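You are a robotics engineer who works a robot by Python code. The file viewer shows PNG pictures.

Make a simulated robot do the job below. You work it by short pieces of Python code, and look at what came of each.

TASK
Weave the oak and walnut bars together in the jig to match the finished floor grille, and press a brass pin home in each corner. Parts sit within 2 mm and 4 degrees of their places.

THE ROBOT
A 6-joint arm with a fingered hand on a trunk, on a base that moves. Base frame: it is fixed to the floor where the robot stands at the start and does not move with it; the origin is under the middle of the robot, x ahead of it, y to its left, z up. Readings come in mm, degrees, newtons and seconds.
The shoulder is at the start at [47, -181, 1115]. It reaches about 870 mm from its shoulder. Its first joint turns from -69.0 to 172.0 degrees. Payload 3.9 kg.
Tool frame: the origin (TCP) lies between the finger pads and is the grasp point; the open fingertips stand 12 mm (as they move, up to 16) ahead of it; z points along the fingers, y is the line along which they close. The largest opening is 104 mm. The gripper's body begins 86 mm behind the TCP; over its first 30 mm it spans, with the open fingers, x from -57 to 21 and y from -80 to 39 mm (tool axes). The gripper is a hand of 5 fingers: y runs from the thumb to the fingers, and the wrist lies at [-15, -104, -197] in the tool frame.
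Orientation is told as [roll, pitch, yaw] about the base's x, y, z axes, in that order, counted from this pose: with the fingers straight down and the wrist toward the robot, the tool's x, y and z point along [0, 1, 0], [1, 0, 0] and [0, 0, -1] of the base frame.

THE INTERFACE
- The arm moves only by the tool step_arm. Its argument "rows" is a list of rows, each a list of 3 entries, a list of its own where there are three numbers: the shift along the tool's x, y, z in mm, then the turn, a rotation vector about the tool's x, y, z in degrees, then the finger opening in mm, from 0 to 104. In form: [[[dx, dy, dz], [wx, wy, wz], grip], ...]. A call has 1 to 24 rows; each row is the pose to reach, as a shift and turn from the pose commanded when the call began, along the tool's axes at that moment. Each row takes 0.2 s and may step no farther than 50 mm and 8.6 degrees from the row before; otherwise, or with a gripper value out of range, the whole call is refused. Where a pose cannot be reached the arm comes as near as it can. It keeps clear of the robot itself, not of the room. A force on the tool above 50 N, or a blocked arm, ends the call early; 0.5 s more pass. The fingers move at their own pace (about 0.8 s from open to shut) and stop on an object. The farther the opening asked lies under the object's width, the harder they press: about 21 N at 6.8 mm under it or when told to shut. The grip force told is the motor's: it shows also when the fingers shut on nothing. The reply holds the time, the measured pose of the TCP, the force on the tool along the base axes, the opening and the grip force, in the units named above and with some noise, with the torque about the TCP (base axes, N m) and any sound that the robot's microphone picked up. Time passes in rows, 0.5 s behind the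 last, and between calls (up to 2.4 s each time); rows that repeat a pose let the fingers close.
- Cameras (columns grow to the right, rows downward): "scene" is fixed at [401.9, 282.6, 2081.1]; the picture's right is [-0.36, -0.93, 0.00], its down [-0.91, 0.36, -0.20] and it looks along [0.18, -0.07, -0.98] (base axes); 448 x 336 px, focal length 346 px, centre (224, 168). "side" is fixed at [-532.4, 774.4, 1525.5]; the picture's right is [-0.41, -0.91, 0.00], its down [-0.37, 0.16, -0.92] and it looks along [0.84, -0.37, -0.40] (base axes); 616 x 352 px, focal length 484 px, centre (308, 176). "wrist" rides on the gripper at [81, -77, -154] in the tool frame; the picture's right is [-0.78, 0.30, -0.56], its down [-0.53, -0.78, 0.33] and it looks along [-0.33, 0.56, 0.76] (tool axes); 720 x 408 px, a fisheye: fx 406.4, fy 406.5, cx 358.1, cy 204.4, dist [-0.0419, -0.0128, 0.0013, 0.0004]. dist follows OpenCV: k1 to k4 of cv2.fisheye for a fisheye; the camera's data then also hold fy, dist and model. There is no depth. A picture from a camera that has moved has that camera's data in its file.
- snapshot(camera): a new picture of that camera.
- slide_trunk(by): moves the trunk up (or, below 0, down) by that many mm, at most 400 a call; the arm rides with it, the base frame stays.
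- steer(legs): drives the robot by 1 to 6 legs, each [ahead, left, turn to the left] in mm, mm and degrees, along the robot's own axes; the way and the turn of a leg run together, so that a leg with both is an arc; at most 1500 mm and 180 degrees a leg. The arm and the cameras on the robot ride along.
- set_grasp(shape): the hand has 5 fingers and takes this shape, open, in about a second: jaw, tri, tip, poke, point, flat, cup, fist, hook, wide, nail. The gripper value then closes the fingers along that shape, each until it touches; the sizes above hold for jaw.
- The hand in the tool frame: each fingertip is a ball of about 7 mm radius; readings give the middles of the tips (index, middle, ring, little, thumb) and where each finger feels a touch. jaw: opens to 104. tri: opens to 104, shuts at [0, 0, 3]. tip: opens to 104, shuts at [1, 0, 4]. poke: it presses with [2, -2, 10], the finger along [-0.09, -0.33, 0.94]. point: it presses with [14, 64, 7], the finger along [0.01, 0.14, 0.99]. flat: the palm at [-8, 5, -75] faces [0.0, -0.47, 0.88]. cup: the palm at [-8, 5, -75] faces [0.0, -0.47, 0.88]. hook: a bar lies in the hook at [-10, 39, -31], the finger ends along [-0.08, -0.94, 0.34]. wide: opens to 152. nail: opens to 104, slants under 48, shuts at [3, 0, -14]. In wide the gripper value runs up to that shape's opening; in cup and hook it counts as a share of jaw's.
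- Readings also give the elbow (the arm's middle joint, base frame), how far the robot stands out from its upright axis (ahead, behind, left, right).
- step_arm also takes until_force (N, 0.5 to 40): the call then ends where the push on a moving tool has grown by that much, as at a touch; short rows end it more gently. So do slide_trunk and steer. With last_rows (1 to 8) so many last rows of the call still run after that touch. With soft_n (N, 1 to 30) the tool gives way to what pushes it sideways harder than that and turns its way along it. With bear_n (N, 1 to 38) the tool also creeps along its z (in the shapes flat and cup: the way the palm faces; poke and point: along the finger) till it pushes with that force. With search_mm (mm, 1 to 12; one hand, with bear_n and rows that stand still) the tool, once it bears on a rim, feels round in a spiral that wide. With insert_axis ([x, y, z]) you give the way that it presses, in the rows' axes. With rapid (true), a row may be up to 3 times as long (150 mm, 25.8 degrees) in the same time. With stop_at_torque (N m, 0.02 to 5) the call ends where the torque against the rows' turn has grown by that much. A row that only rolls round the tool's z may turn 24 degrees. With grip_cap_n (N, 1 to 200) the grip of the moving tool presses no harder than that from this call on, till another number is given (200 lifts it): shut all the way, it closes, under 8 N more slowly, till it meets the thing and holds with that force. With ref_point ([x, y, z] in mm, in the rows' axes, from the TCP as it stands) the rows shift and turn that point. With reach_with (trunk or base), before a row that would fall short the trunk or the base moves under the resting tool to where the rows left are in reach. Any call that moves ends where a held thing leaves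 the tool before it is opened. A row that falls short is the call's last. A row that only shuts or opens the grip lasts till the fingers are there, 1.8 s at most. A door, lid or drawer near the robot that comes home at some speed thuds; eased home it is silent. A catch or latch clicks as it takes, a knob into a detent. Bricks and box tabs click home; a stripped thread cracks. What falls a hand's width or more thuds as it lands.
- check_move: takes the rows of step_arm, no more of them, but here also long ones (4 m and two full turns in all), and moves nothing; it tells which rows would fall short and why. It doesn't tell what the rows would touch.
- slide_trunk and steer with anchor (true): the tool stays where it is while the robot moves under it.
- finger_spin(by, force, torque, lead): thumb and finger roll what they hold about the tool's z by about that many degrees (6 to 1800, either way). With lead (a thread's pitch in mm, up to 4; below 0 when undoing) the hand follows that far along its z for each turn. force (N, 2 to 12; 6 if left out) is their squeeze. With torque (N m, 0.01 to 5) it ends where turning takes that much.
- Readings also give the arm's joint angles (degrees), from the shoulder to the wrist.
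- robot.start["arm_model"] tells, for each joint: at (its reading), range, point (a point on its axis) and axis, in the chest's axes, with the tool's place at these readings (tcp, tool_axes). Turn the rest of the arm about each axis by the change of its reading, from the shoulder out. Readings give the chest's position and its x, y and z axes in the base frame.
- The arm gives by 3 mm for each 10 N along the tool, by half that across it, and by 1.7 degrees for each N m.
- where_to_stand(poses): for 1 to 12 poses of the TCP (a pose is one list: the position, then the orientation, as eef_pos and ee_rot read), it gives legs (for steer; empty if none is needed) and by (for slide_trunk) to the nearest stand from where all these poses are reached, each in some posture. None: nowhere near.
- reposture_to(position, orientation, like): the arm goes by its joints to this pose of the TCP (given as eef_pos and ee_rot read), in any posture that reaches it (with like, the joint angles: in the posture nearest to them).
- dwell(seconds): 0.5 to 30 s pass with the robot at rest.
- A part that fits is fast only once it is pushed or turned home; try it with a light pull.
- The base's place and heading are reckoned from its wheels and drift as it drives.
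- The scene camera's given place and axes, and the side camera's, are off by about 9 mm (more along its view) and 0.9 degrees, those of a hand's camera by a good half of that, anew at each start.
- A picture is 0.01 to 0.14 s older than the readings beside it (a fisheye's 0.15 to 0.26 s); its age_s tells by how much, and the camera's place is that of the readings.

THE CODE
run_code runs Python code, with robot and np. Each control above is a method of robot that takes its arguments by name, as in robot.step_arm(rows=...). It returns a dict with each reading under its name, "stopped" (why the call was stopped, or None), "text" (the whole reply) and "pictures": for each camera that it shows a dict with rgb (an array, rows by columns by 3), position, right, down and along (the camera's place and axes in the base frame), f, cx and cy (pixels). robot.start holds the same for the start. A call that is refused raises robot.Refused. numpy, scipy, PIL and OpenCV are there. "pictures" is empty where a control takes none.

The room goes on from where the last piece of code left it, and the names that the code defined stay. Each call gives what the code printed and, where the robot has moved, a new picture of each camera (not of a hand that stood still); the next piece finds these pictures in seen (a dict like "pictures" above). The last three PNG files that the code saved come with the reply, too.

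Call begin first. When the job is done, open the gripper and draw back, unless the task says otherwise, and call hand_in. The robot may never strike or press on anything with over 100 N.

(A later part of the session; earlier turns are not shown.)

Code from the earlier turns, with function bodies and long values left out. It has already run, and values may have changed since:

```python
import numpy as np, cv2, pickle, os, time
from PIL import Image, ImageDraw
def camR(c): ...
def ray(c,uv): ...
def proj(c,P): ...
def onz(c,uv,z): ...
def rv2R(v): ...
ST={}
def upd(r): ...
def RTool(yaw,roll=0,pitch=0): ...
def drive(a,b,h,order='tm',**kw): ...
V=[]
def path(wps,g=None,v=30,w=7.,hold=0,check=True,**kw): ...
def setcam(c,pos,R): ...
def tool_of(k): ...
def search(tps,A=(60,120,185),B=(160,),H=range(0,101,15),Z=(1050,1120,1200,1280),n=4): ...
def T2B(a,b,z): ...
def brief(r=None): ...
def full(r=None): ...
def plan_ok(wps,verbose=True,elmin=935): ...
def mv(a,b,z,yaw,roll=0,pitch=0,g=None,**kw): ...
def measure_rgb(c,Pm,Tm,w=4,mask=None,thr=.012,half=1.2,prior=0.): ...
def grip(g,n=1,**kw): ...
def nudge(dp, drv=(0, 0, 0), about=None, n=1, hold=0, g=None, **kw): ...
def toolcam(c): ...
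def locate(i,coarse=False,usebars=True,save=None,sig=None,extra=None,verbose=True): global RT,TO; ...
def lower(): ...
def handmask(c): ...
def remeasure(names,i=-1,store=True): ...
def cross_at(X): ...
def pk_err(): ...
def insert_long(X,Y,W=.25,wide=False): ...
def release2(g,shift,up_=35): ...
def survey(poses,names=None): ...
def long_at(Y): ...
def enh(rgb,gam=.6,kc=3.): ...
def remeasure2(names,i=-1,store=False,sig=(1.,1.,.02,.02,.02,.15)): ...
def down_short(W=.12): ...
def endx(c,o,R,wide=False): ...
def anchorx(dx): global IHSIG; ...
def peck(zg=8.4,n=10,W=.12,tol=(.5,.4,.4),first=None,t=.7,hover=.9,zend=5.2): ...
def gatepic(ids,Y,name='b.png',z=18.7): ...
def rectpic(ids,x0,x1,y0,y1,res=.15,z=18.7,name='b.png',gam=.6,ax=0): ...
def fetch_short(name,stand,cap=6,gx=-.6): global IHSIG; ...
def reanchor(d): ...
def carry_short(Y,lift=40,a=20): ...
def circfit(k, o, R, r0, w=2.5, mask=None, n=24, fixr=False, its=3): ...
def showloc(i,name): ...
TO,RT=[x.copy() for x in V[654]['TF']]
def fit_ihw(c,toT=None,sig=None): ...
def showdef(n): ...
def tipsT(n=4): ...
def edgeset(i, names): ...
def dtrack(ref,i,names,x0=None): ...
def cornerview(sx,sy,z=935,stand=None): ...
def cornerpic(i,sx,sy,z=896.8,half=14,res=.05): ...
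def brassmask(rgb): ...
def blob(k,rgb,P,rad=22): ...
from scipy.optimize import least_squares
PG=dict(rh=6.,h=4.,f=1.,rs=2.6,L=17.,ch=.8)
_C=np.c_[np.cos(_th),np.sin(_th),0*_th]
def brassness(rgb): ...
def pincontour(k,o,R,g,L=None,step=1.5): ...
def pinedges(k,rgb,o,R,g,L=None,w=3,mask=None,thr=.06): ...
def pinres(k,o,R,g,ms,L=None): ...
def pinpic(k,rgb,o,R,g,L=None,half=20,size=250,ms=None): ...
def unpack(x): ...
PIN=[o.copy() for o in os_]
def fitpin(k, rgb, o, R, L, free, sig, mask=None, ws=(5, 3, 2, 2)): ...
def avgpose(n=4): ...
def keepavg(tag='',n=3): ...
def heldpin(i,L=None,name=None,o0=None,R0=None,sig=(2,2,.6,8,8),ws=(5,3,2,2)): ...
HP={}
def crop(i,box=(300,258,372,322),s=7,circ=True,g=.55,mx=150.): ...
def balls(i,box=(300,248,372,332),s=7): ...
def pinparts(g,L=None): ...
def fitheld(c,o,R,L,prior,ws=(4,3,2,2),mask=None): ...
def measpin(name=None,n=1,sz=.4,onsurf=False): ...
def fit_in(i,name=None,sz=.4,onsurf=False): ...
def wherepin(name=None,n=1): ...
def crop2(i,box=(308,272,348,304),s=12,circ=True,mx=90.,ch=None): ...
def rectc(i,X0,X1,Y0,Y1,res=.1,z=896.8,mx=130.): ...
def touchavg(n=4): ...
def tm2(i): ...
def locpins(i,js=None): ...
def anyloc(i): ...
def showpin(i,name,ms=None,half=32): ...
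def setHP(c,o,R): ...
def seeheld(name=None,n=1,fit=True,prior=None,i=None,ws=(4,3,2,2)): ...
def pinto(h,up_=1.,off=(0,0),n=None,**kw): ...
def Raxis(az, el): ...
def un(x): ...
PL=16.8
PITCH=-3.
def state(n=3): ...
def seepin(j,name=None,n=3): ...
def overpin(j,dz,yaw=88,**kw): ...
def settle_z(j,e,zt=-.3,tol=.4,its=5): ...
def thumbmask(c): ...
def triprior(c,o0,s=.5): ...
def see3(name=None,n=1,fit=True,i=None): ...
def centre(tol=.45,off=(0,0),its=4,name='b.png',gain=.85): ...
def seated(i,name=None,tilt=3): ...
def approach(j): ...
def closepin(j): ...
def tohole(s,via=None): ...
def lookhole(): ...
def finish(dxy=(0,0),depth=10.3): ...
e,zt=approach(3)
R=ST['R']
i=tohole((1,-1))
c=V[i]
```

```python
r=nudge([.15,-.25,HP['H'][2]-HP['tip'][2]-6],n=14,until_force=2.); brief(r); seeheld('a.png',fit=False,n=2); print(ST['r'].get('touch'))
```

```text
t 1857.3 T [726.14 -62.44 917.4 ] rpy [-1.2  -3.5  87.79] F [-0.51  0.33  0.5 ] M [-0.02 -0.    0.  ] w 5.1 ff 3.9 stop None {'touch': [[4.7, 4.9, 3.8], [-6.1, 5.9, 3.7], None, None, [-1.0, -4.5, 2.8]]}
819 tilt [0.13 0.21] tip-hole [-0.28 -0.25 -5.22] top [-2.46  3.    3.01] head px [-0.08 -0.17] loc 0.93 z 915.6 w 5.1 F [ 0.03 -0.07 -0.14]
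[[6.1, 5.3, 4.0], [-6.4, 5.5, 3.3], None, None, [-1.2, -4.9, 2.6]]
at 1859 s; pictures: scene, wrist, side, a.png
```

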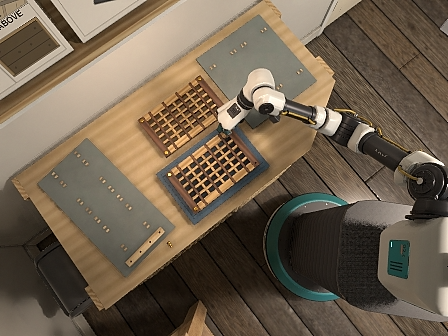

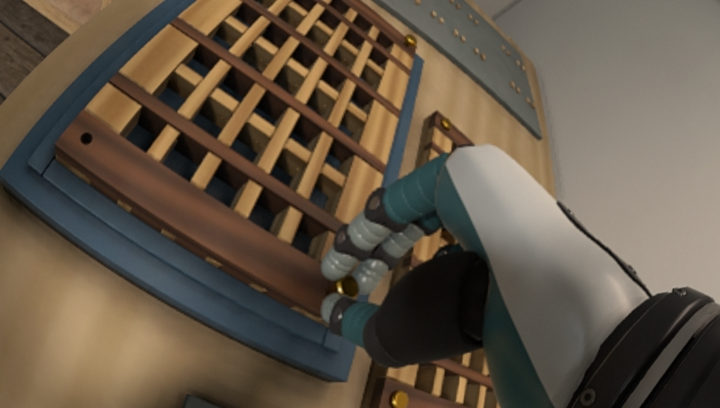

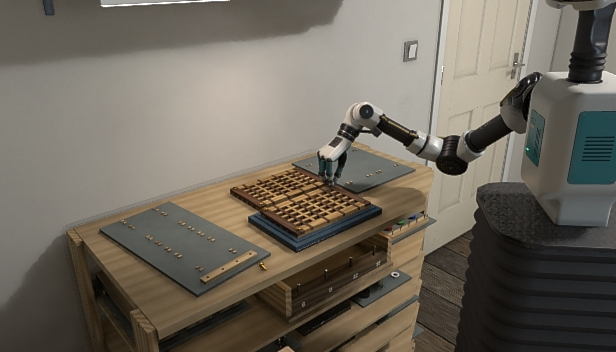

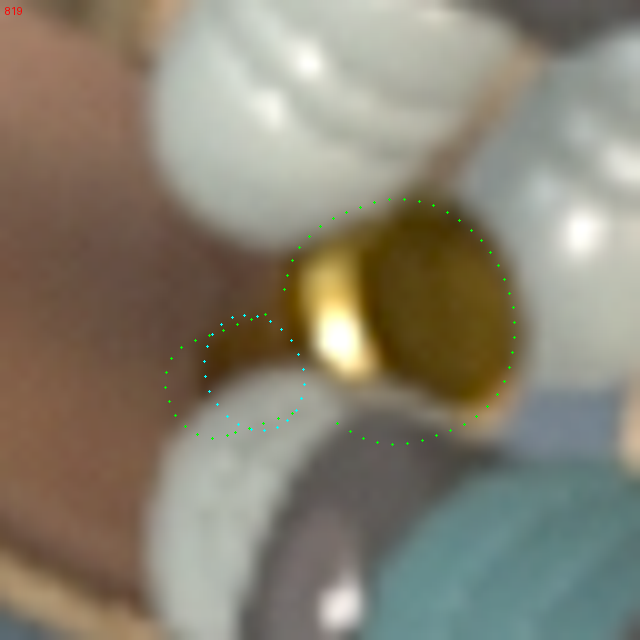

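```python
finish((0,.2))
```

```text
t 1861.0 T [726.69 -62.63 910.9 ] rpy [-1.2  -3.5  87.69] F [-0.33  0.25  0.4 ] M [ 0.01 -0.01 -0.03] w 5.1 ff 3.8 stop None {'touch': [[5.3, 5.2, 3.9], [-5.4, 6.0, 4.4], None, None, [-1.4, -5.7, 2.7]]}
820 tilt [0.1  0.22] tip-hole [ -0.06   0.92 -11.26] top [-2.46  3.    3.01] head px [ 0.03 -0.08] loc 0.93 z 909.6 w 5.1 F [0.36 0.16 0.13]
[[4.6, 5.8, 3.6], [-5.6, 5.9, 4.6], None, None, [-0.5, -4.8, 2.7]]
t 1864.1 T [727.34 -61.89 910.9 ] rpy [-1.2  -3.5  87.73] F [-0.09  0.04 -0.8 ] M [-0.01 -0.03  0.03] w 18.8 ff 0.0 stop None {'mean force': [-0.03, -0.24, -0.02]}
821 head bottom over the bar 4.2 xy [-0.37 -0.17] inl 0.67 43 blob h 3.1
at 1867 s; pictures: scene, wrist, side, b.png, a.png
```

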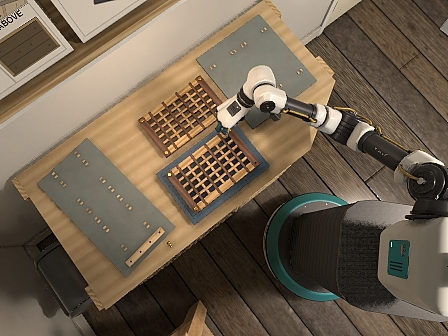

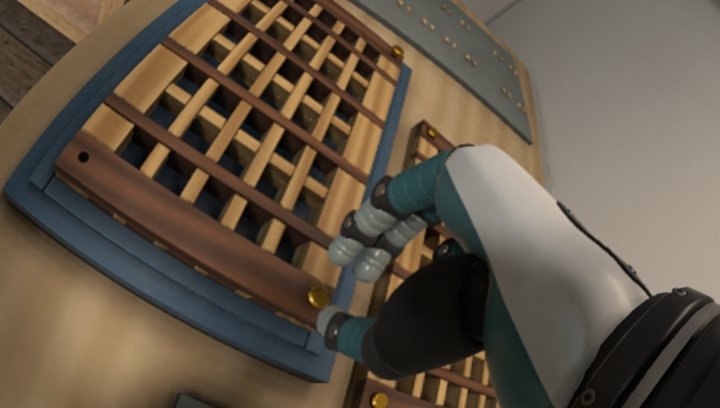

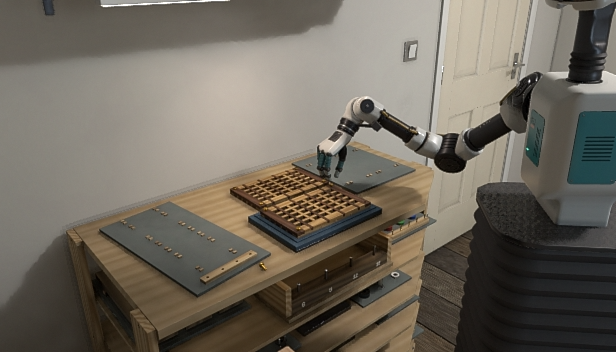

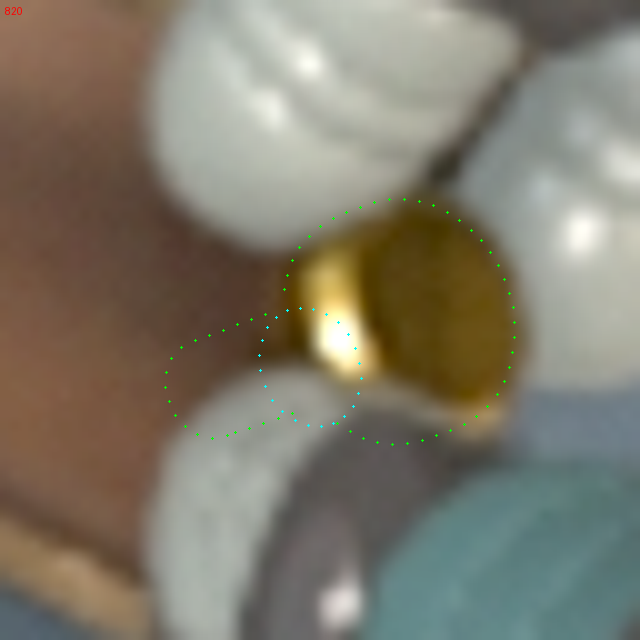

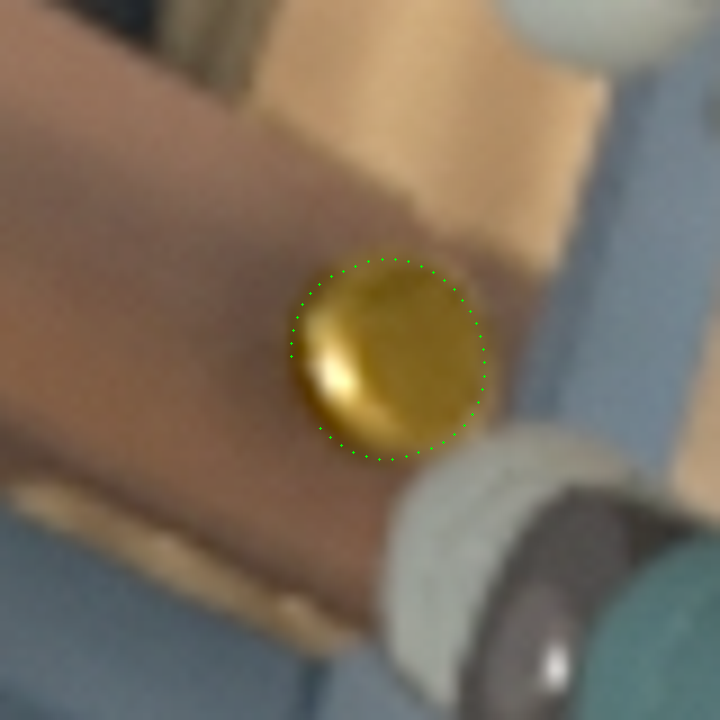

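```python
nudge([0,0,25],n=2)
for yawi in (90,60,110):
    print('insert yaw',yawi)
    tps=[(552,339,873,90,30,-3),(552,339,915,90,30,-3),(580,340,920,(90+yawi)/2,-10,-3),(598,340,910,yawi,-48,-3),(598,340,889,yawi,-48,-3)]
    search(tps,A=(-220,-160,-100,-40,20,80),B=(-60,0,60,130),H=(30,44,58,72,86),Z=(1120,1180,1240),n=4)
k=toolcam(V[759])
for uv,x in (((400,277),-9),((392,285),-9)):
    d=ray(k,np.array(uv,float))[0]; t=(x-k['position'][0])/d[0]; print(uv,k['position']+t*d)
```

```text
insert yaw 90
   21.3 (-40, 130, 58, 1240) [{'m': 25, 'j': 4, 'sg': 53, 'body': 144, 'tab': 98}, {'m': 23, 'j': 4, 'sg': 57, 'body': 152, 'tab': 108}, {'m': 41, 'j': 2, 'sg': 65, 'body': 142, 'tab': 85}]
   17.0 (-40, 60, 58, 1180) [{'m': 20, 'j': 4, 'sg': 57, 'body': 150, 'tab': 51}, {'m': 17, 'j': 4, 'sg': 60, 'body': 158, 'tab': 61}, {'m': 29, 'j': 4, 'sg': 76, 'body': 128, 'tab': 64}]
   15.2 (-40, 130, 58, 1180) [{'m': 24, 'j': 4, 'sg': 59, 'body': 164, 'tab': 53}, {'m': 22, 'j': 4, 'sg': 59, 'body': 173, 'tab': 67}, {'m': 35, 'j': 2, 'sg': 47, 'body': 175, 'tab': 68}]
   14.4 (-40, 0, 72, 1180) [{'m': 31, 'j': 4, 'sg': 50, 'body': 176, 'tab': 72}, {'m': 29, 'j': 4, 'sg': 50, 'body': 184, 'tab': 86}, {'m': 43, 'j': 2, 'sg': 46, 'body': 182, 'tab': 80}]
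insert yaw 60
   17.8 (-40, -60, 72, 1120) [{'m': 24, 'j': 4, 'sg': 51, 'body': 186, 'tab': 25}, {'m': 20, 'j': 4, 'sg': 51, 'body': 192, 'tab': 40}, {'m': 26, 'j': 4, 'sg': 66, 'body': 161, 'tab': 35}]
   17.8 (-40, 0, 72, 1180) [{'m': 31, 'j': 4, 'sg': 50, 'body': 176, 'tab': 72}, {'m': 29, 'j': 4, 'sg': 50, 'body': 184, 'tab': 86}, {'m': 40, 'j': 2, 'sg': 50, 'body': 167, 'tab': 55}]
   12.0 (-40, 0, 58, 1120) [{'m': 15, 'j': 4, 'sg': 58, 'body': 164, 'tab': 32}, {'m': 12, 'j': 4, 'sg': 60, 'body': 171, 'tab': 28}, {'m': 18, 'j': 4, 'sg': 86, 'body': 121, 'tab': 79}]
   10.1 (-40, 60, 58, 1120) [{'m': 17, 'j': 4, 'sg': 64, 'body': 170, 'tab': 21}, {'m': 14, 'j': 4, 'sg': 65, 'body': 178, 'tab': 14}, {'m': 20, 'j': 4, 'sg': 65, 'body': 139, 'tab': 52}]
insert yaw 110
   27.9 (20, 0, 72, 1240) [{'m': 40, 'j': 4, 'sg': 61, 'body': 147, 'tab': 94}, {'m': 39, 'j': 4, 'sg': 60, 'body': 160, 'tab': 111}, {'m': 40, 'j': 2, 'sg': 60, 'body': 151, 'tab': 97}]
   24.4 (20, 130, 58, 1240) [{'m': 32, 'j': 4, 'sg': 68, 'body': 134, 'tab': 78}, {'m': 32, 'j': 4, 'sg': 66, 'body': 148, 'tab': 95}, {'m': 32, 'j': 2, 'sg': 56, 'body': 146, 'tab': 91}]
   24.0 (20, -60, 72, 1240) [{'m': 35, 'j': 4, 'sg': 56, 'body': 135, 'tab': 92}, {'m': 32, 'j': 4, 'sg': 61, 'body': 143, 'tab': 100}, {'m': 39, 'j': 4, 'sg': 82, 'body': 115, 'tab': 63}]
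   21.3 (-40, 130, 58, 1240) [{'m': 25, 'j': 4, 'sg': 53, 'body': 144, 'tab': 98}, {'m': 23, 'j': 4, 'sg': 57, 'body': 152, 'tab': 108}, {'m': 43, 'j': 4, 'sg': 66, 'body': 148, 'tab': 94}]
(400, 277) [ -9.     5.06 -27.6 ]
(392, 285) [ -9.     1.9  -23.33]
at 1868 s; pictures: scene, wrist, side
```

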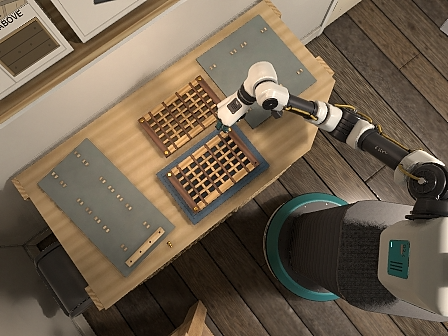

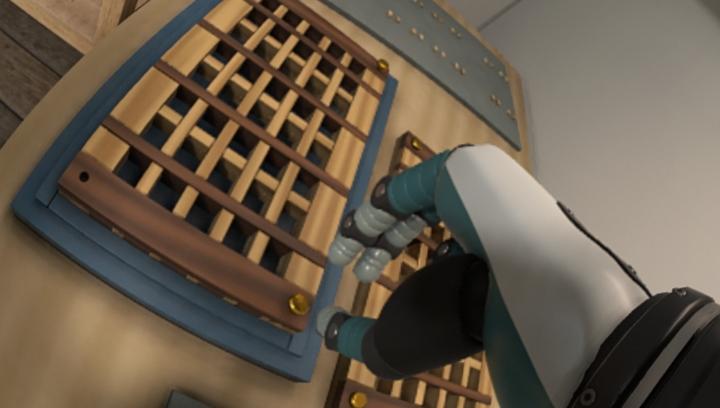

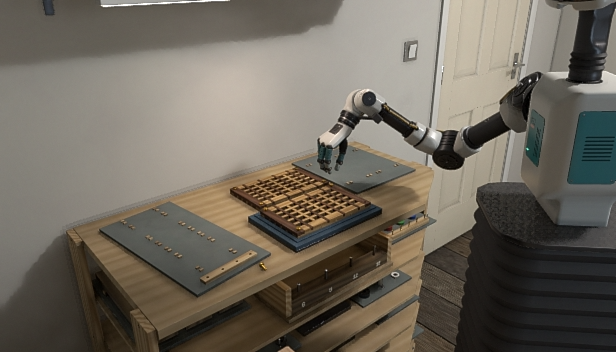

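```python
tps=[(552,339,873,90,30,-3),(552,339,915,90,30,-3),(580,340,920,98,-10,-3),(598,340,910,105,-48,-3),(598,340,889,105,-48,-3)]
st=search(tps,A=(-10,10,30),B=(60,95,130),H=(55,60,65),Z=(1240,),n=4)
mv(728,-60,965,88); drive(st[0],st[1],st[2],'mt'); full()
r=upd(robot.set_grasp(shape='tip')); ST['g']=104; grip(24,n=2)
ids=[]
for p in [(610,380,925,88,0),(565,345,915,90,0),(560,345,915,90,28),(560,380,915,90,28),(575,350,925,100,-25),(590,345,920,105,-46)]:
    mv(*p,PITCH); i=keepavg('lying',2); ids.append(i)
I=Image.new('RGB',(1500,1000))
for a,i in enumerate(ids):
    c=V[i]; uv=proj(c['ka'],[570,345,870]); x,y=np.round(uv).astype(int); I.paste(Image.fromarray((np.clip(c['rgb']/200.,0,1)**.7*255).astype('u1')).crop((x-125,y-150,x+125,y+100)).resize((500,500),Image.BICUBIC),(500*(a%3),500*(a//3)))
I.save('a.png'); print(ids); full()
```

```text
29.5 (10, 60, 65, 1240) [{'m': 35, 'j': 4, 'sg': 64, 'body': 140, 'tab': 86}, {'m': 34, 'j': 4, 'sg': 64, 'body': 152, 'tab': 101}, {'m': 37, 'j': 2, 'sg': 62, 'body': 143, 'tab': 86}]
   28.1 (10, 95, 60, 1240) [{'m': 31, 'j': 4, 'sg': 67, 'body': 131, 'tab': 77}, {'m': 29, 'j': 4, 'sg': 67, 'body': 143, 'tab': 91}, {'m': 36, 'j': 2, 'sg': 65, 'body': 130, 'tab': 72}]
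   27.4 (-10, 60, 65, 1240) [{'m': 32, 'j': 4, 'sg': 59, 'body': 143, 'tab': 92}, {'m': 31, 'j': 4, 'sg': 61, 'body': 154, 'tab': 105}, {'m': 41, 'j': 2, 'sg': 64, 'body': 146, 'tab': 90}]
   27.1 (30, 60, 65, 1240) [{'m': 37, 'j': 4, 'sg': 68, 'body': 137, 'tab': 81}, {'m': 36, 'j': 4, 'sg': 65, 'body': 151, 'tab': 98}, {'m': 33, 'j': 2, 'sg': 59, 'body': 139, 'tab': 81}]
t 1871.6 T [547.64 410.06 965.6 ] rpy [ -0.2    0.1  110.84] F [-0.88  0.49 -0.1 ] M [-0.06  0.01  0.  ] w 18.9 ff 0.1 stop None 
  q [36.2, 33.3, 0.0, 92.6, 58.5, -96.8, -33.9] base [ 8.28 58.25 66.34] cz 1238.8 elbow [ 421.98   91.18 1028.6 ]
[822, 823, 824, 825, 826, 827]
t 1893.0 T [587.93 344.32 919.8 ] rpy [-46.1   -3.1  105.24] F [-0.03  0.45 -0.4 ] M [ 0.03  0.01 -0.02] w 23.9 ff 0.1 stop None {'mean force': [0.41, -0.02, 0.04]}
  q [-2.5, 38.4, 0.0, 116.9, 17.9, -51.5, -32.5] base [ 8.28 58.25 66.34] cz 1238.7 elbow [377.59 -75.38 978.7 ]
at 1893 s; pictures: scene, wrist, side, a.png
```

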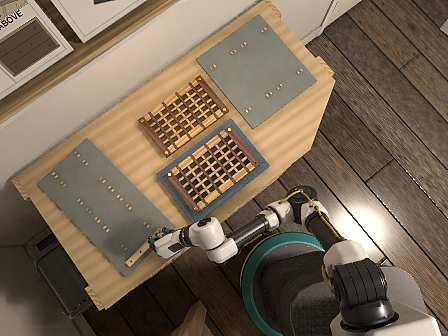

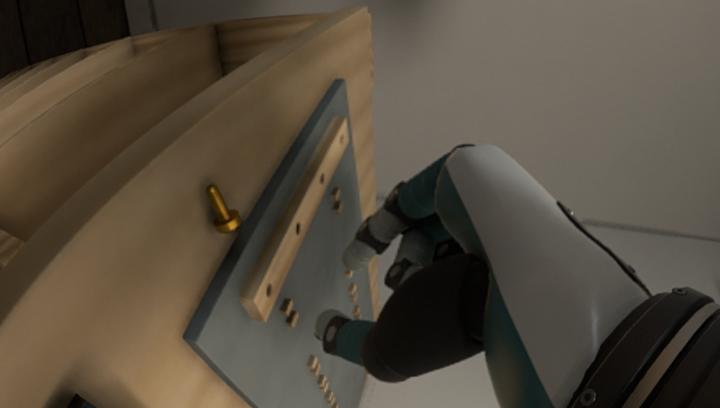

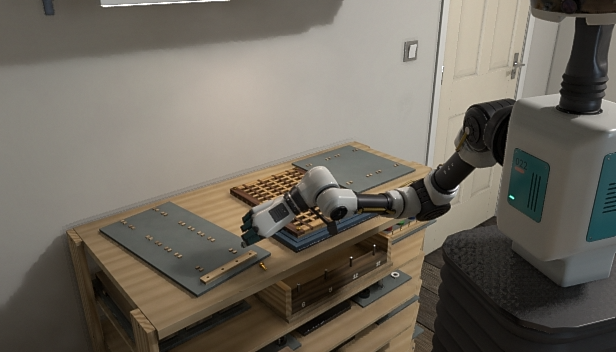

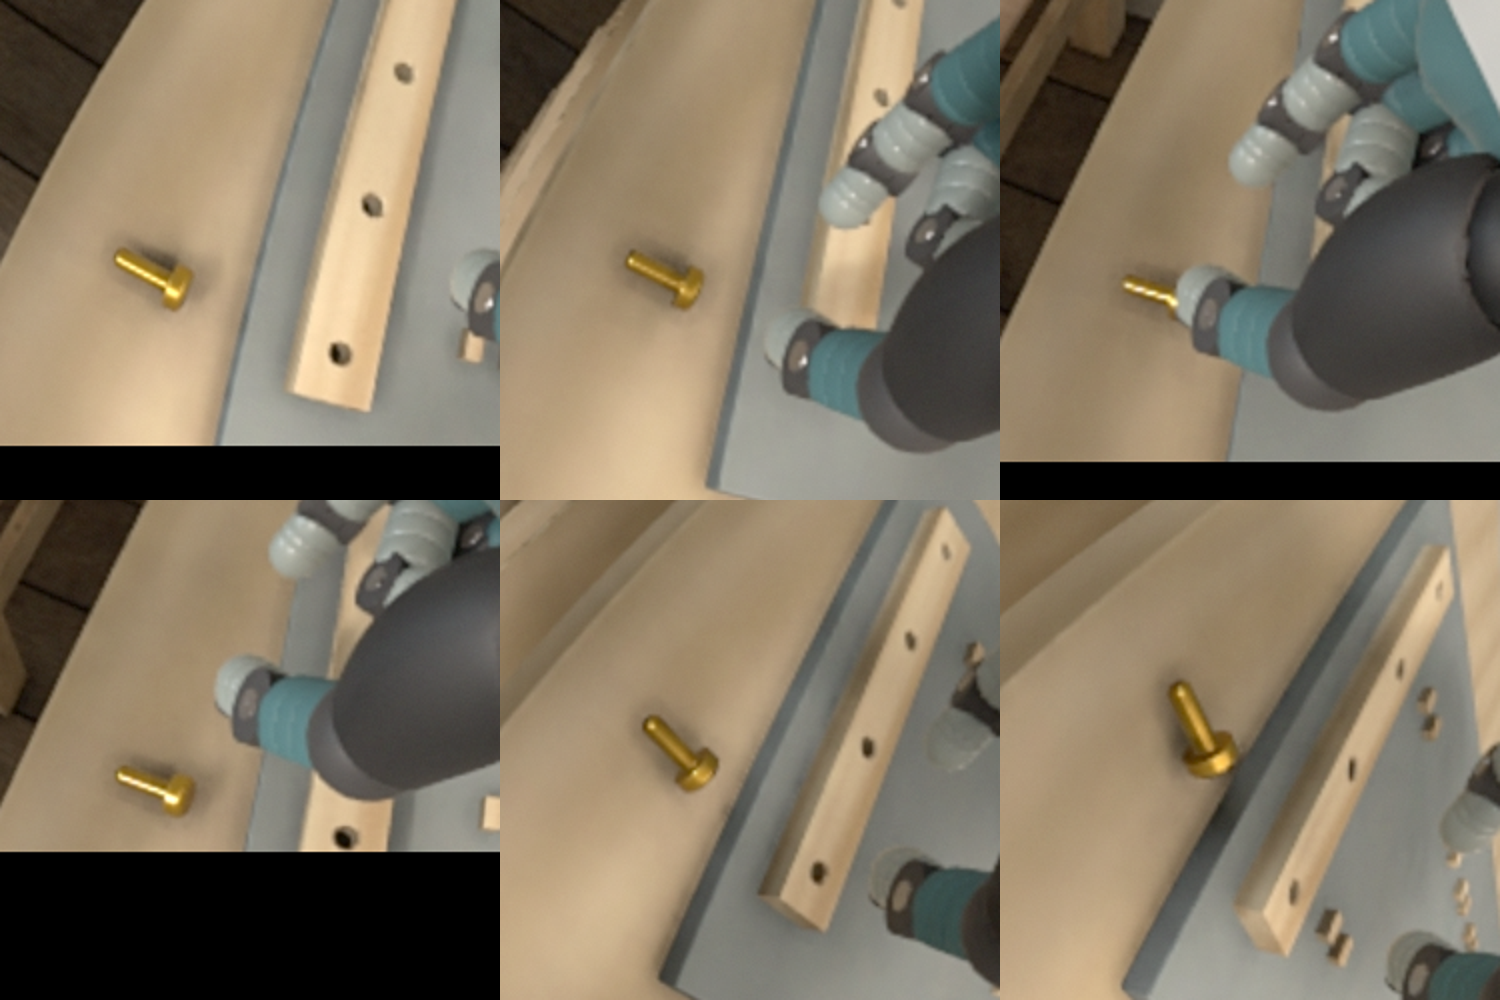

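```python
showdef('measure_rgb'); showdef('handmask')
c=V[822]; k=c['ka']; uv=proj(k,[570,345,870]); x,y=np.round(uv).astype(int); f=lambda px,py:np.array([x-125+px/2-.5,y-150+py/2-.5])
for nm,p,z in [('h0',(340,353),876.5),('h1',(372,206),876.5),('h2',(403,73),876.5),('c1',(294,393),876.5),('c2',(371,411),876.5),('pinhead',(183,291),868),('mat',(222,440),867.5),('mat2',(305,80),867.5)]: print(nm,onz(k,f(*p),z))
c=V[823]; k=c['ka']; uv=proj(k,[570,345,870]); x,y=np.round(uv).astype(int); print('matcorner',onz(k,f(716-500,484),867.5))
```

```text
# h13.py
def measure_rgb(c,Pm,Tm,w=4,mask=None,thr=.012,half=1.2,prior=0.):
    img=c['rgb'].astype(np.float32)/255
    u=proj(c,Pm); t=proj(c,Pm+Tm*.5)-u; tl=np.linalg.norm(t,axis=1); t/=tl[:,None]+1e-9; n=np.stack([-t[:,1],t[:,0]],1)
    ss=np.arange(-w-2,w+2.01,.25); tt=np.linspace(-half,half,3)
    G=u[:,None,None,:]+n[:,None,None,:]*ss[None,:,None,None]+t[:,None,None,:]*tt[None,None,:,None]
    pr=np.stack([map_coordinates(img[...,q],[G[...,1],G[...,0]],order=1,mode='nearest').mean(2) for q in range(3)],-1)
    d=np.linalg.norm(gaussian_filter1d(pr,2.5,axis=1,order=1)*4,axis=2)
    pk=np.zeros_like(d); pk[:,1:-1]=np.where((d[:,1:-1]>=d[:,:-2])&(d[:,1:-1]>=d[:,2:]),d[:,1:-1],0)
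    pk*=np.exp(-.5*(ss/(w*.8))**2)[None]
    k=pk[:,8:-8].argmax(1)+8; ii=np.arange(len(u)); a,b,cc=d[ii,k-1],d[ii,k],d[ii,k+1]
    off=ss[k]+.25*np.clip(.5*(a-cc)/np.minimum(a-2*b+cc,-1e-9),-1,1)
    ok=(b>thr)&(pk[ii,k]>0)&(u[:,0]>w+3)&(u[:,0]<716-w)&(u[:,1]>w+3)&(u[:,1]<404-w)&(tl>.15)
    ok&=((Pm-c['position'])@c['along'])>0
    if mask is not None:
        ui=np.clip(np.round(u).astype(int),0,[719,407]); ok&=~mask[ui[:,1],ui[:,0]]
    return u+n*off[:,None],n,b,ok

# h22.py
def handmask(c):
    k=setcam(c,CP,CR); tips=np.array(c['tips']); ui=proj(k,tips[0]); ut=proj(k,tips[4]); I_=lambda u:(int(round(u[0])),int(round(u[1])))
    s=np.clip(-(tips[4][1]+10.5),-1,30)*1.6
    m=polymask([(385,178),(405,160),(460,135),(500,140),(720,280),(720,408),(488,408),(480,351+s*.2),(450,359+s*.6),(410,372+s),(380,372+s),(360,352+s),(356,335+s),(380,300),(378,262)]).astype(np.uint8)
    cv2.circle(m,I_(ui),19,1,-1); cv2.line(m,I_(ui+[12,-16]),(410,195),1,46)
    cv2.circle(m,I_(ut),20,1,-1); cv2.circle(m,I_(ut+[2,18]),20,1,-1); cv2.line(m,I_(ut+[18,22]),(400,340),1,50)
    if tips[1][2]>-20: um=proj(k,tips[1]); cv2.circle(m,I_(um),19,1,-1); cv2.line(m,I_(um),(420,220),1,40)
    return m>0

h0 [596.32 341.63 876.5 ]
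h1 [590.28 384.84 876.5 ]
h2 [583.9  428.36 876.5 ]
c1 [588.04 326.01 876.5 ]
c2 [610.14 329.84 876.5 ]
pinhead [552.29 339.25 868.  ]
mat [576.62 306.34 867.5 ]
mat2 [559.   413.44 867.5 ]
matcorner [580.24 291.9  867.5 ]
at 1893 s; pictures: none, as the robot has not moved
```

```python
open('h54.py','w').write('''
def holdmodel(m):
    # m: centre x,y, yaw, half length, half width, top z, hole pitch, hole r, mat corner x,y, mat yaw, mat top z, mat thickness
    a=np.radians(m[2]); u=np.array([-np.sin(a),np.cos(a),0]); v=np.array([np.cos(a),np.sin(a),0]); o=np.array([m[0],m[1],m[5]]); Z=np.array([0,0,1.]); P=[];T=[];K=[]
    def add(p,t,kd): P.append(p); T.append(np.broadcast_to(t,p.shape)); K.append(np.full(len(p),kd))
    s=np.linspace(-.96,.96,40)[:,None]; e=np.linspace(-.75,.75,7)[:,None]; h=m[5]-m[11]
    add(o+s*m[3]*u+m[4]*v,u,0); add(o+s*m[3]*u-m[4]*v,u,1); add(o+e*m[4]*v+m[3]*u,v,0); add(o+e*m[4]*v-m[3]*u,v,2)
    add(o+s*m[3]*u-m[4]*v-h*Z,u,3); add(o+e*m[4]*v-m[3]*u-h*Z,v,4)
    for j in range(4): add(o+(j-1.5)*m[6]*u+m[7]*_C[::3],np.c_[-_C[::3,1],_C[::3,0],_C[::3,2]],10+j)
    a=np.radians(m[10]); u2=np.array([-np.sin(a),np.cos(a),0]); v2=np.array([np.cos(a),np.sin(a),0]); o2=np.array([m[8],m[9],m[11]])
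    add(o2+np.linspace(4,190,40)[:,None]*u2,u2,5); add(o2+np.linspace(4,70,16)[:,None]*v2,v2,6); add(o2+np.linspace(4,190,40)[:,None]*u2-m[12]*Z,u2,7)
    return np.concatenate(P),np.concatenate(T),np.concatenate(K),(o,u,v)
def holdmeas(k,rgb,m,w,mask):
    P,T,K,(o,u,v)=holdmodel(m); uv,n,b,ok=measure_rgb(dict(k,rgb=rgb),P,T,w=w,mask=mask,half=.7); d=k['position']-P; d/=np.linalg.norm(d,axis=1)[:,None]
    fv=-(d@v); fu=-(d@u)
    ok&=~(np.isin(K,(3,7))&(fv<.45))&~((K==4)&(fu<.3))&~(np.isin(K,(1,5))&(fv>-.02)&(fv<.45))&~((K==2)&(fu>-.02)&(fu<.3))
    return uv,n,ok
def lochold(i,extra=None,ws=(6,4,2.5,2),sig=(3,3,1.,.15,.15,.2)):
    c=V[i]; k0=c['ka']; piv=c['pa']; d=np.zeros(6); sig=np.array(sig); P=holdmodel(HM)[0]; mask=handmask(c)
    if extra is not None: mask=mask|extra
    def kk(d): Rd=rv2R(np.radians(d[3:])); return setcam(k0,piv+d[:3]+Rd@(k0['position']-piv),Rd@camR(k0))
    for w in ws:
        uv,n,ok=holdmeas(kk(d),c['rgb'],HM,w,mask)
        def f(d):
            r=((proj(kk(d),P[ok])-uv[ok])*n[ok]).sum(1)/max(.4,w/4); return np.r_[np.sign(r)*np.sqrt(2*np.log1p(r*r/2)),d/sig]
        s=least_squares(f,d,x_scale=sig,max_nfev=10); d=s.x
    c['kT']=kk(d); c['inl']=np.mean(np.abs(f(d)[:-6])<1.2); c['sd']=np.sqrt(np.diag(np.linalg.inv(s.jac.T@s.jac)))[:3]; c['dloc']=d; return c['kT']
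def anyloc(i):
    c=V[i]; k=lochold(i,extra=pinmask(c)) if HP.get('where')=='holder' else locate(i,verbose=False)
    if c['inl']>.55:
        p,R=tool_of(k); c['pa']=p; c['Ra']=R; c['ka']=k
def pinmask(c): return cv2.dilate(brassmask(c['rgb']).astype('u1'),np.ones((7,7),'u1'))>0 if HP.get('maskpin') else None
'''); exec(open('h54.py').read())
K0=[V[i]['ka'] for i in ids]; PV=[V[i]['pa'] for i in ids]
def un(x):
    ks=[]
    for a,k in enumerate(K0):
        d=x[18+6*a:24+6*a]; Rd=rv2R(np.radians(d[3:])); ks.append(setcam(k,PV[a]+d[:3]+Rd@(k['position']-PV[a]),Rd@camR(k)))
    return x[:13],x[13:16],Raxis(x[16],x[17]),ks
x0=np.r_[587.1,406.6,8.15,79.6,11.2,876.5,43.8,3.15,579,292,8.5,867.5,5,554,340,868,0,12,np.zeros(6*len(ids))]
sg=np.r_[3,3,1,2,1,2,.5,.2,4,4,1.5,2,1.5,4,4,3,5,1.5,np.tile([.8,.8,.6,.1,.1,.12],len(ids))]; x=x0.copy(); MK=[handmask(V[i]) for i in ids]
for w in (8,6,4,2.5,2,2):
    m,o,R,ks=un(x); MS=[pinedges(k,V[i]['rgb'],o,R,PG,PL,w=w,mask=mk) for k,i,mk in zip(ks,ids,MK)]; ME=[holdmeas(k,V[i]['rgb'],m,w,mk) for k,i,mk in zip(ks,ids,MK)]
    def f(x,split=False):
        m,o,R,ks=un(x); P=holdmodel(m)[0]
        r=[np.r_[pinres(k,o,R,PG,ms,PL),((proj(k,P[ok])-uv[ok])*n[ok]).sum(1)] for k,ms,(uv,n,ok) in zip(ks,MS,ME)]
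        if split: return r
        r=np.concatenate(r)/max(.4,w/4); return np.r_[np.sign(r)*np.sqrt(2*np.log1p(r*r/2)),(x-x0)/sg]
    s=least_squares(f,x,x_scale=sg,max_nfev=8); x=s.x
m,o,R,ks=un(x); HM=m.copy(); LY=dict(o=o.copy(),R=R.copy(),az=x[16],el=x[17]); print(m,o,x[16:18]); print(x[18:].reshape(-1,6)); print([round(np.mean(np.abs(r)<.6),2) for r in f(x,True)])
print('pin lowest',(np.concatenate(pinparts(PG,PL))@R.T+o)[:,2].min(),'bench',m[11]-m[12])
I=Image.new('RGB',(1500,1000))
for a,i in enumerate(ids):
    k=ks[a]; uv=proj(k,[570,345,870]); x_,y_=np.round(uv).astype(int); im=Image.fromarray((np.clip(V[i]['rgb']/200.,0,1)**.7*255).astype('u1')).crop((x_-80,y_-100,x_+87,y_+67)).resize((501,501),Image.BICUBIC); dr=ImageDraw.Draw(im)
    for u in (np.r_[proj(k,holdmodel(m)[0][ME[a][2]]),pincontour(k,o,R,PG,PL)[0]]+.5-[x_-80,y_-100])*3: dr.ellipse([u[0]-1,u[1]-1,u[0]+1,u[1]+1],fill=(0,200,0))
    I.paste(im,(500*(a%3),500*(a//3)))
I.save('a.png')
```

```text
[587.4  405.72   8.13  79.36  11.03 878.82  43.52   3.21 578.5  289.47   8.12 870.06   7.87] [553.7  339.21 868.37] [ 0.09 11.17]
[[ 0.61  0.08  0.11 -0.05  0.01  0.07]
 [-0.68 -0.25 -0.69 -0.02  0.02 -0.01]
 [-0.1   0.38 -0.41 -0.04  0.   -0.  ]
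 [ 0.19 -0.36  0.05 -0.    0.01 -0.02]
 [-0.75 -0.72  0.55 -0.02 -0.01  0.02]
 [ 0.73  1.07 -0.06  0.   -0.01 -0.04]]
[np.float64(0.92), np.float64(0.94), np.float64(0.95), np.float64(0.89), np.float64(0.92), np.float64(0.89)]
pin lowest 861.7171584119483 bench 862.1886270941183
at 1893 s; pictures: a.png
```

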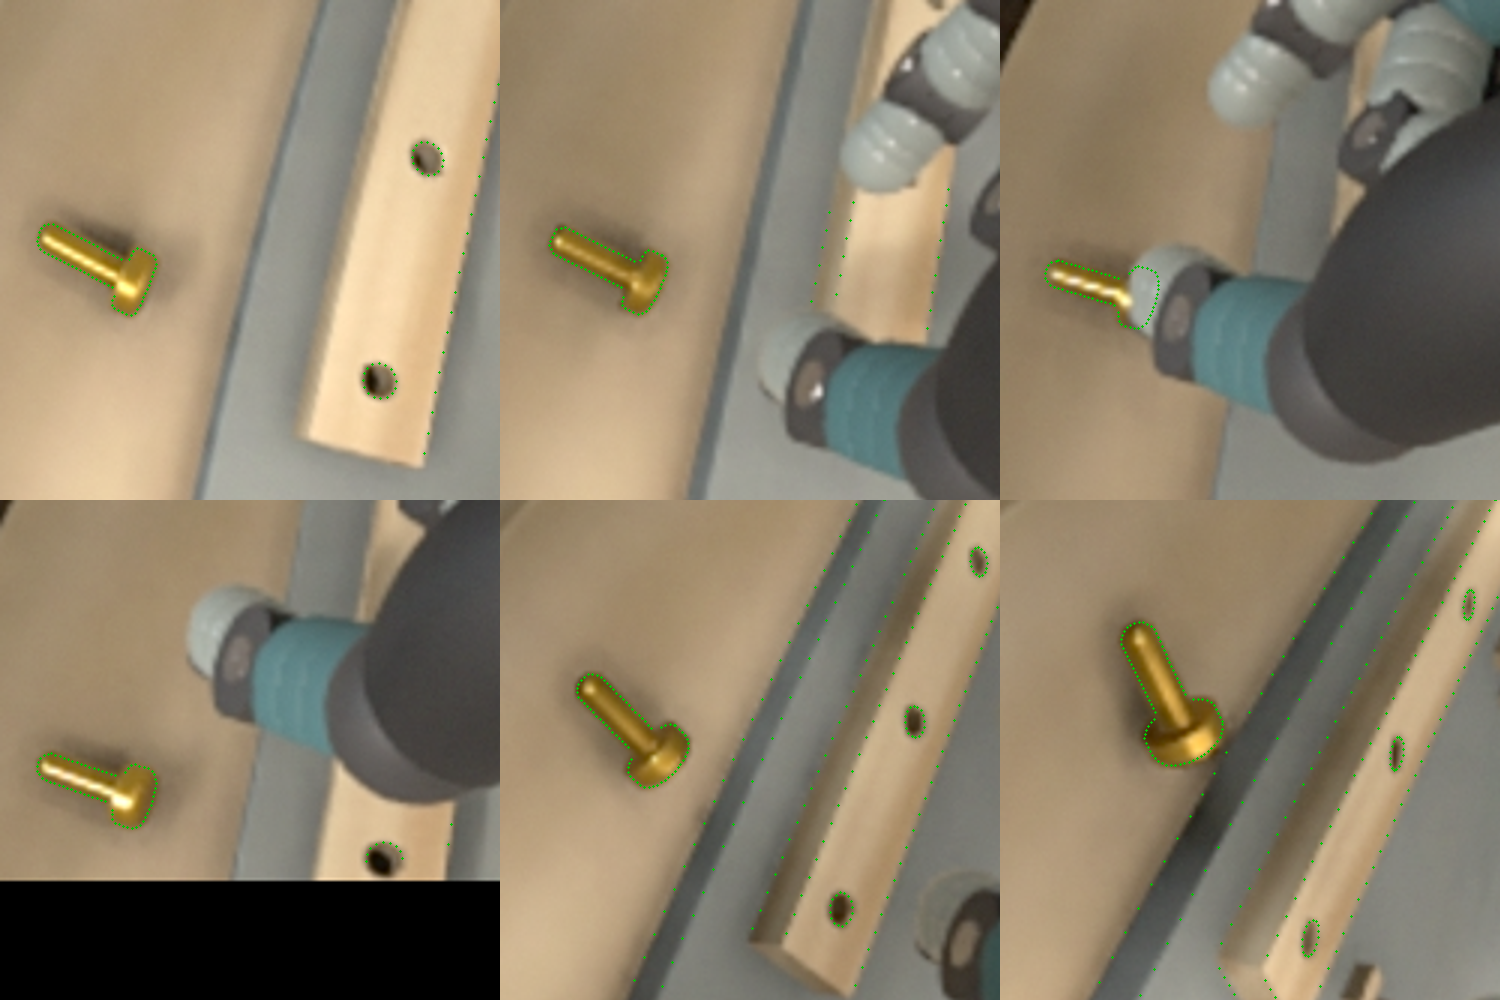

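```python
open('h55.py','w').write('''
PCT=np.array([.6,-.8,3.5])
def Rpinch(roll,yaw=90):
    R0=RT.T@RTool(90); d=R0@np.array([.9,23,1.25]); d/=np.linalg.norm(d); ax=np.cross(d,[0,1,0.]); C=rv2R(ax/np.linalg.norm(ax)*np.arcsin(np.linalg.norm(ax)))
    return RT@rv2R([0,0,np.radians(yaw-90)])@rv2R([0,np.radians(roll),0])@C@R0
def seelying(name=None,n=3):
    i=keepavg('lying',n); c=V[i]; k=c['ka']; mk=thumbdisc(c)
    o,R,ms,inl=fitpin(k,c['rgb'],LY['o'],LY['R'],PL,(0,1),(3,3),mask=mk,ws=(6,4,2,2)); d=np.zeros(3)
    def f(x): return np.r_[pinres(k,o+[x[0],x[1],0],Raxis(LY['az']+x[2],LY['el']),PG,ms,PL)/.4,x/[3,3,3]]
    d=least_squares(f,d,loss='cauchy').x; LY['o']=o+[d[0],d[1],0]; LY['az']+=d[2]; LY['R']=Raxis(LY['az'],LY['el']); ax=LY['R'][:,2]; nz=np.array([0,0,1.])-ax*ax[2]; nz/=np.linalg.norm(nz)
    v=c['pa']+c['Ra']@PCT-(LY['o']-2.95*ax); e=np.array([v@ax,v@np.cross(nz,ax),v@nz])
    print(i,'pin',LY['o'],'az %.1f'%LY['az'],'fit %.2f n%d'%(inl,len(ms[0])),'pinch along,side,up',e,'z %.1f'%c['pa'][2],'F',ST['F'],'touch',ST['r'].get('touch'))
    if name: pinpic(k,c['rgb'],LY['o'],LY['R'],PG,PL,half=45,size=720,ms=ms).save(name)
    LY['E']=np.stack([ax,np.cross(nz,ax),nz],1); return e
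def thumbdisc(c):
    m=np.zeros((408,720),'u1'); u=proj(toolcam(c),np.array(c['tips'][4])); cv2.circle(m,(int(round(u[0])),int(round(u[1]))),18,1,-1); cv2.line(m,(int(u[0])+12,int(u[1])+10),(400,int(u[1])+25),1,40)
    u=proj(toolcam(c),np.array(c['tips'][0])); cv2.circle(m,(int(round(u[0])),int(round(u[1]))),14,1,-1); return m>0
'''); exec(open('h55.py').read())
HP['where']='holder'; RA=Rpinch(28); tgt=LY['o']-2.95*LY['R'][:,2]
mv(570,345,925,95,-5,PITCH); grip(21)
wps=[(T2B(*(tgt+[0,0,45]))-RA@PCT,RA)]; print(plan_ok(wps)); path(wps); path([(T2B(*(tgt+[-2,0,16]))-RA@PCT,RA)],v=6,until_force=2)
e=seelying('a.png'); brief(); print(ST['r']['fingertips'])
```

```text
True
828 pin [554.72 340.16 868.37] az -0.2 fit 0.79 n67 pinch along,side,up [ 1.32 -1.19 15.98] z 886.6 F [-0.15 -0.01  0.32] touch None
t 1901.0 T [552.28 339.55 886.6 ] rpy [27.8  -1.9  86.54] F [-0.14  0.17  0.6 ] M [-0.05  0.01  0.02] w 19.3 ff 0.1 stop None {'mean force': [0.18, -0.13, 0.16]}
[[0.8, 16.8, 3.3], [-8.5, -4.4, -48.0], [-24.7, -7.4, -55.7], [-35.6, -7.6, -62.6], [-0.2, -18.2, 3.0]]
at 1901 s; pictures: scene, wrist, side, a.png
```

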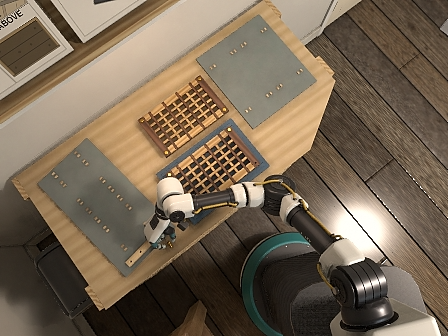

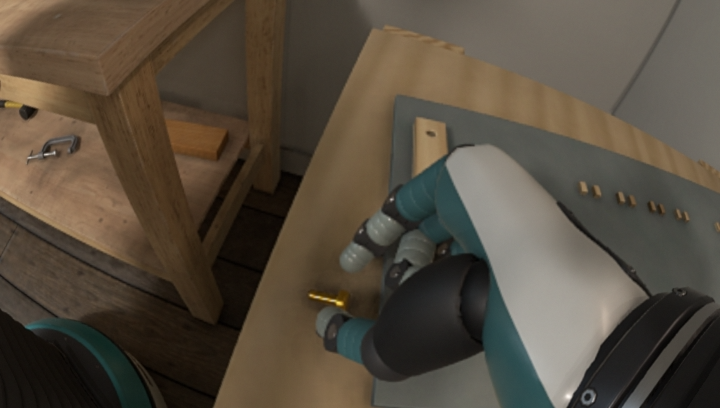

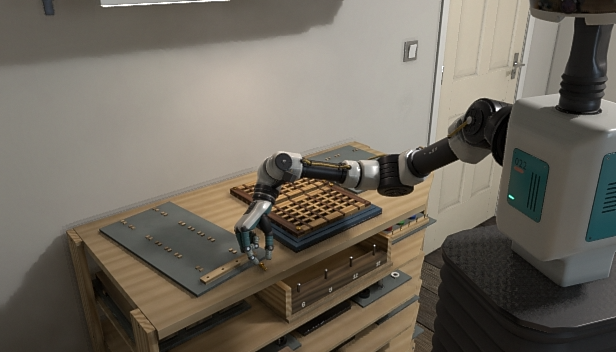

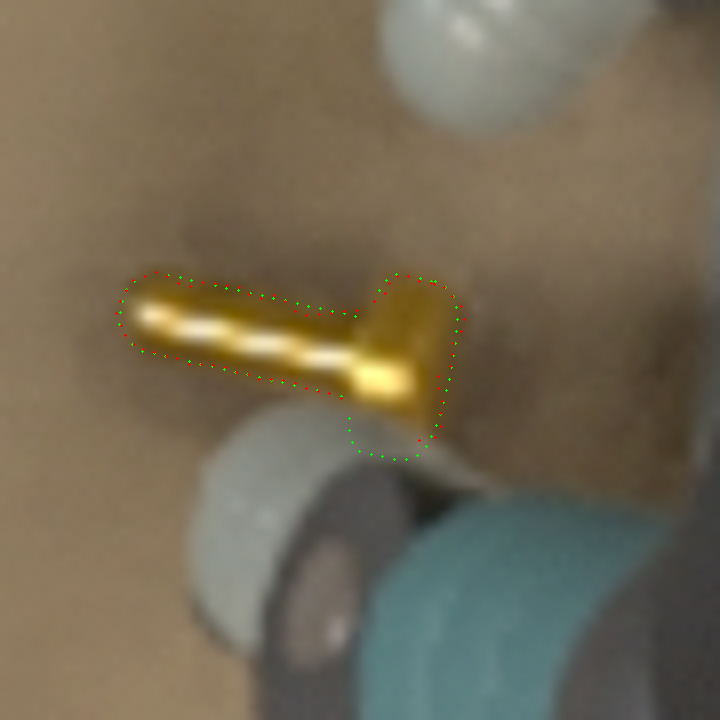

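```python
def lyfix(e,upz,gain=.8,**kw):
    d=LY['E']@np.array([-gain*e[0],-gain*e[1],upz-e[2]]); return nudge(d,**kw)
lyfix(e,5,1.,n=5,until_force=2,hold=1); e=seelying('b.png',n=2)
for s in range(6):
    if ST['r'].get('touch') or ST['F'][2]>.8 or e[2]<.8: break
    lyfix(e,e[2]-1.,hold=1); e=seelying('a.png',n=2)
print(ST['r']['fingertips']); balls(len(V)-1,(290,235,385,350),8).save('b.png')
```

```text
829 pin [553.8  338.38 868.37] az -0.2 fit 0.85 n72 pinch along,side,up [-0.83  1.38  4.54] z 874.9 F [-0.04 -0.29  0.28] touch None
830 pin [554.54 338.77 868.37] az -0.2 fit 0.84 n77 pinch along,side,up [ 0.78 -0.04  5.28] z 876.0 F [-0.09 -0.19  0.04] touch None
831 pin [554.04 338.46 868.37] az -0.2 fit 0.76 n80 pinch along,side,up [-0.43 -0.14  2.56] z 873.1 F [-0.26 -0.12  0.18] touch None
832 pin [554.46 338.91 868.37] az -0.0 fit 0.78 n79 pinch along,side,up [ 0.06 -0.87  2.74] z 873.3 F [ 0.31 -0.   -0.15] touch None
833 pin [553.22 338.93 868.37] az -0.0 fit 0.78 n80 pinch along,side,up [0.46 0.05 2.28] z 873.0 F [ 0.11 -0.43  4.03] touch [None, None, None, None, [-6.4, -19.8, 12.0]]
[[0.8, 16.8, 3.3], [-8.5, -4.4, -48.0], [-24.7, -7.4, -55.7], [-35.6, -7.6, -62.6], [1.0, -18.2, 3.2]]
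at 1913 s; pictures: scene, wrist, side, a.png, b.png
```

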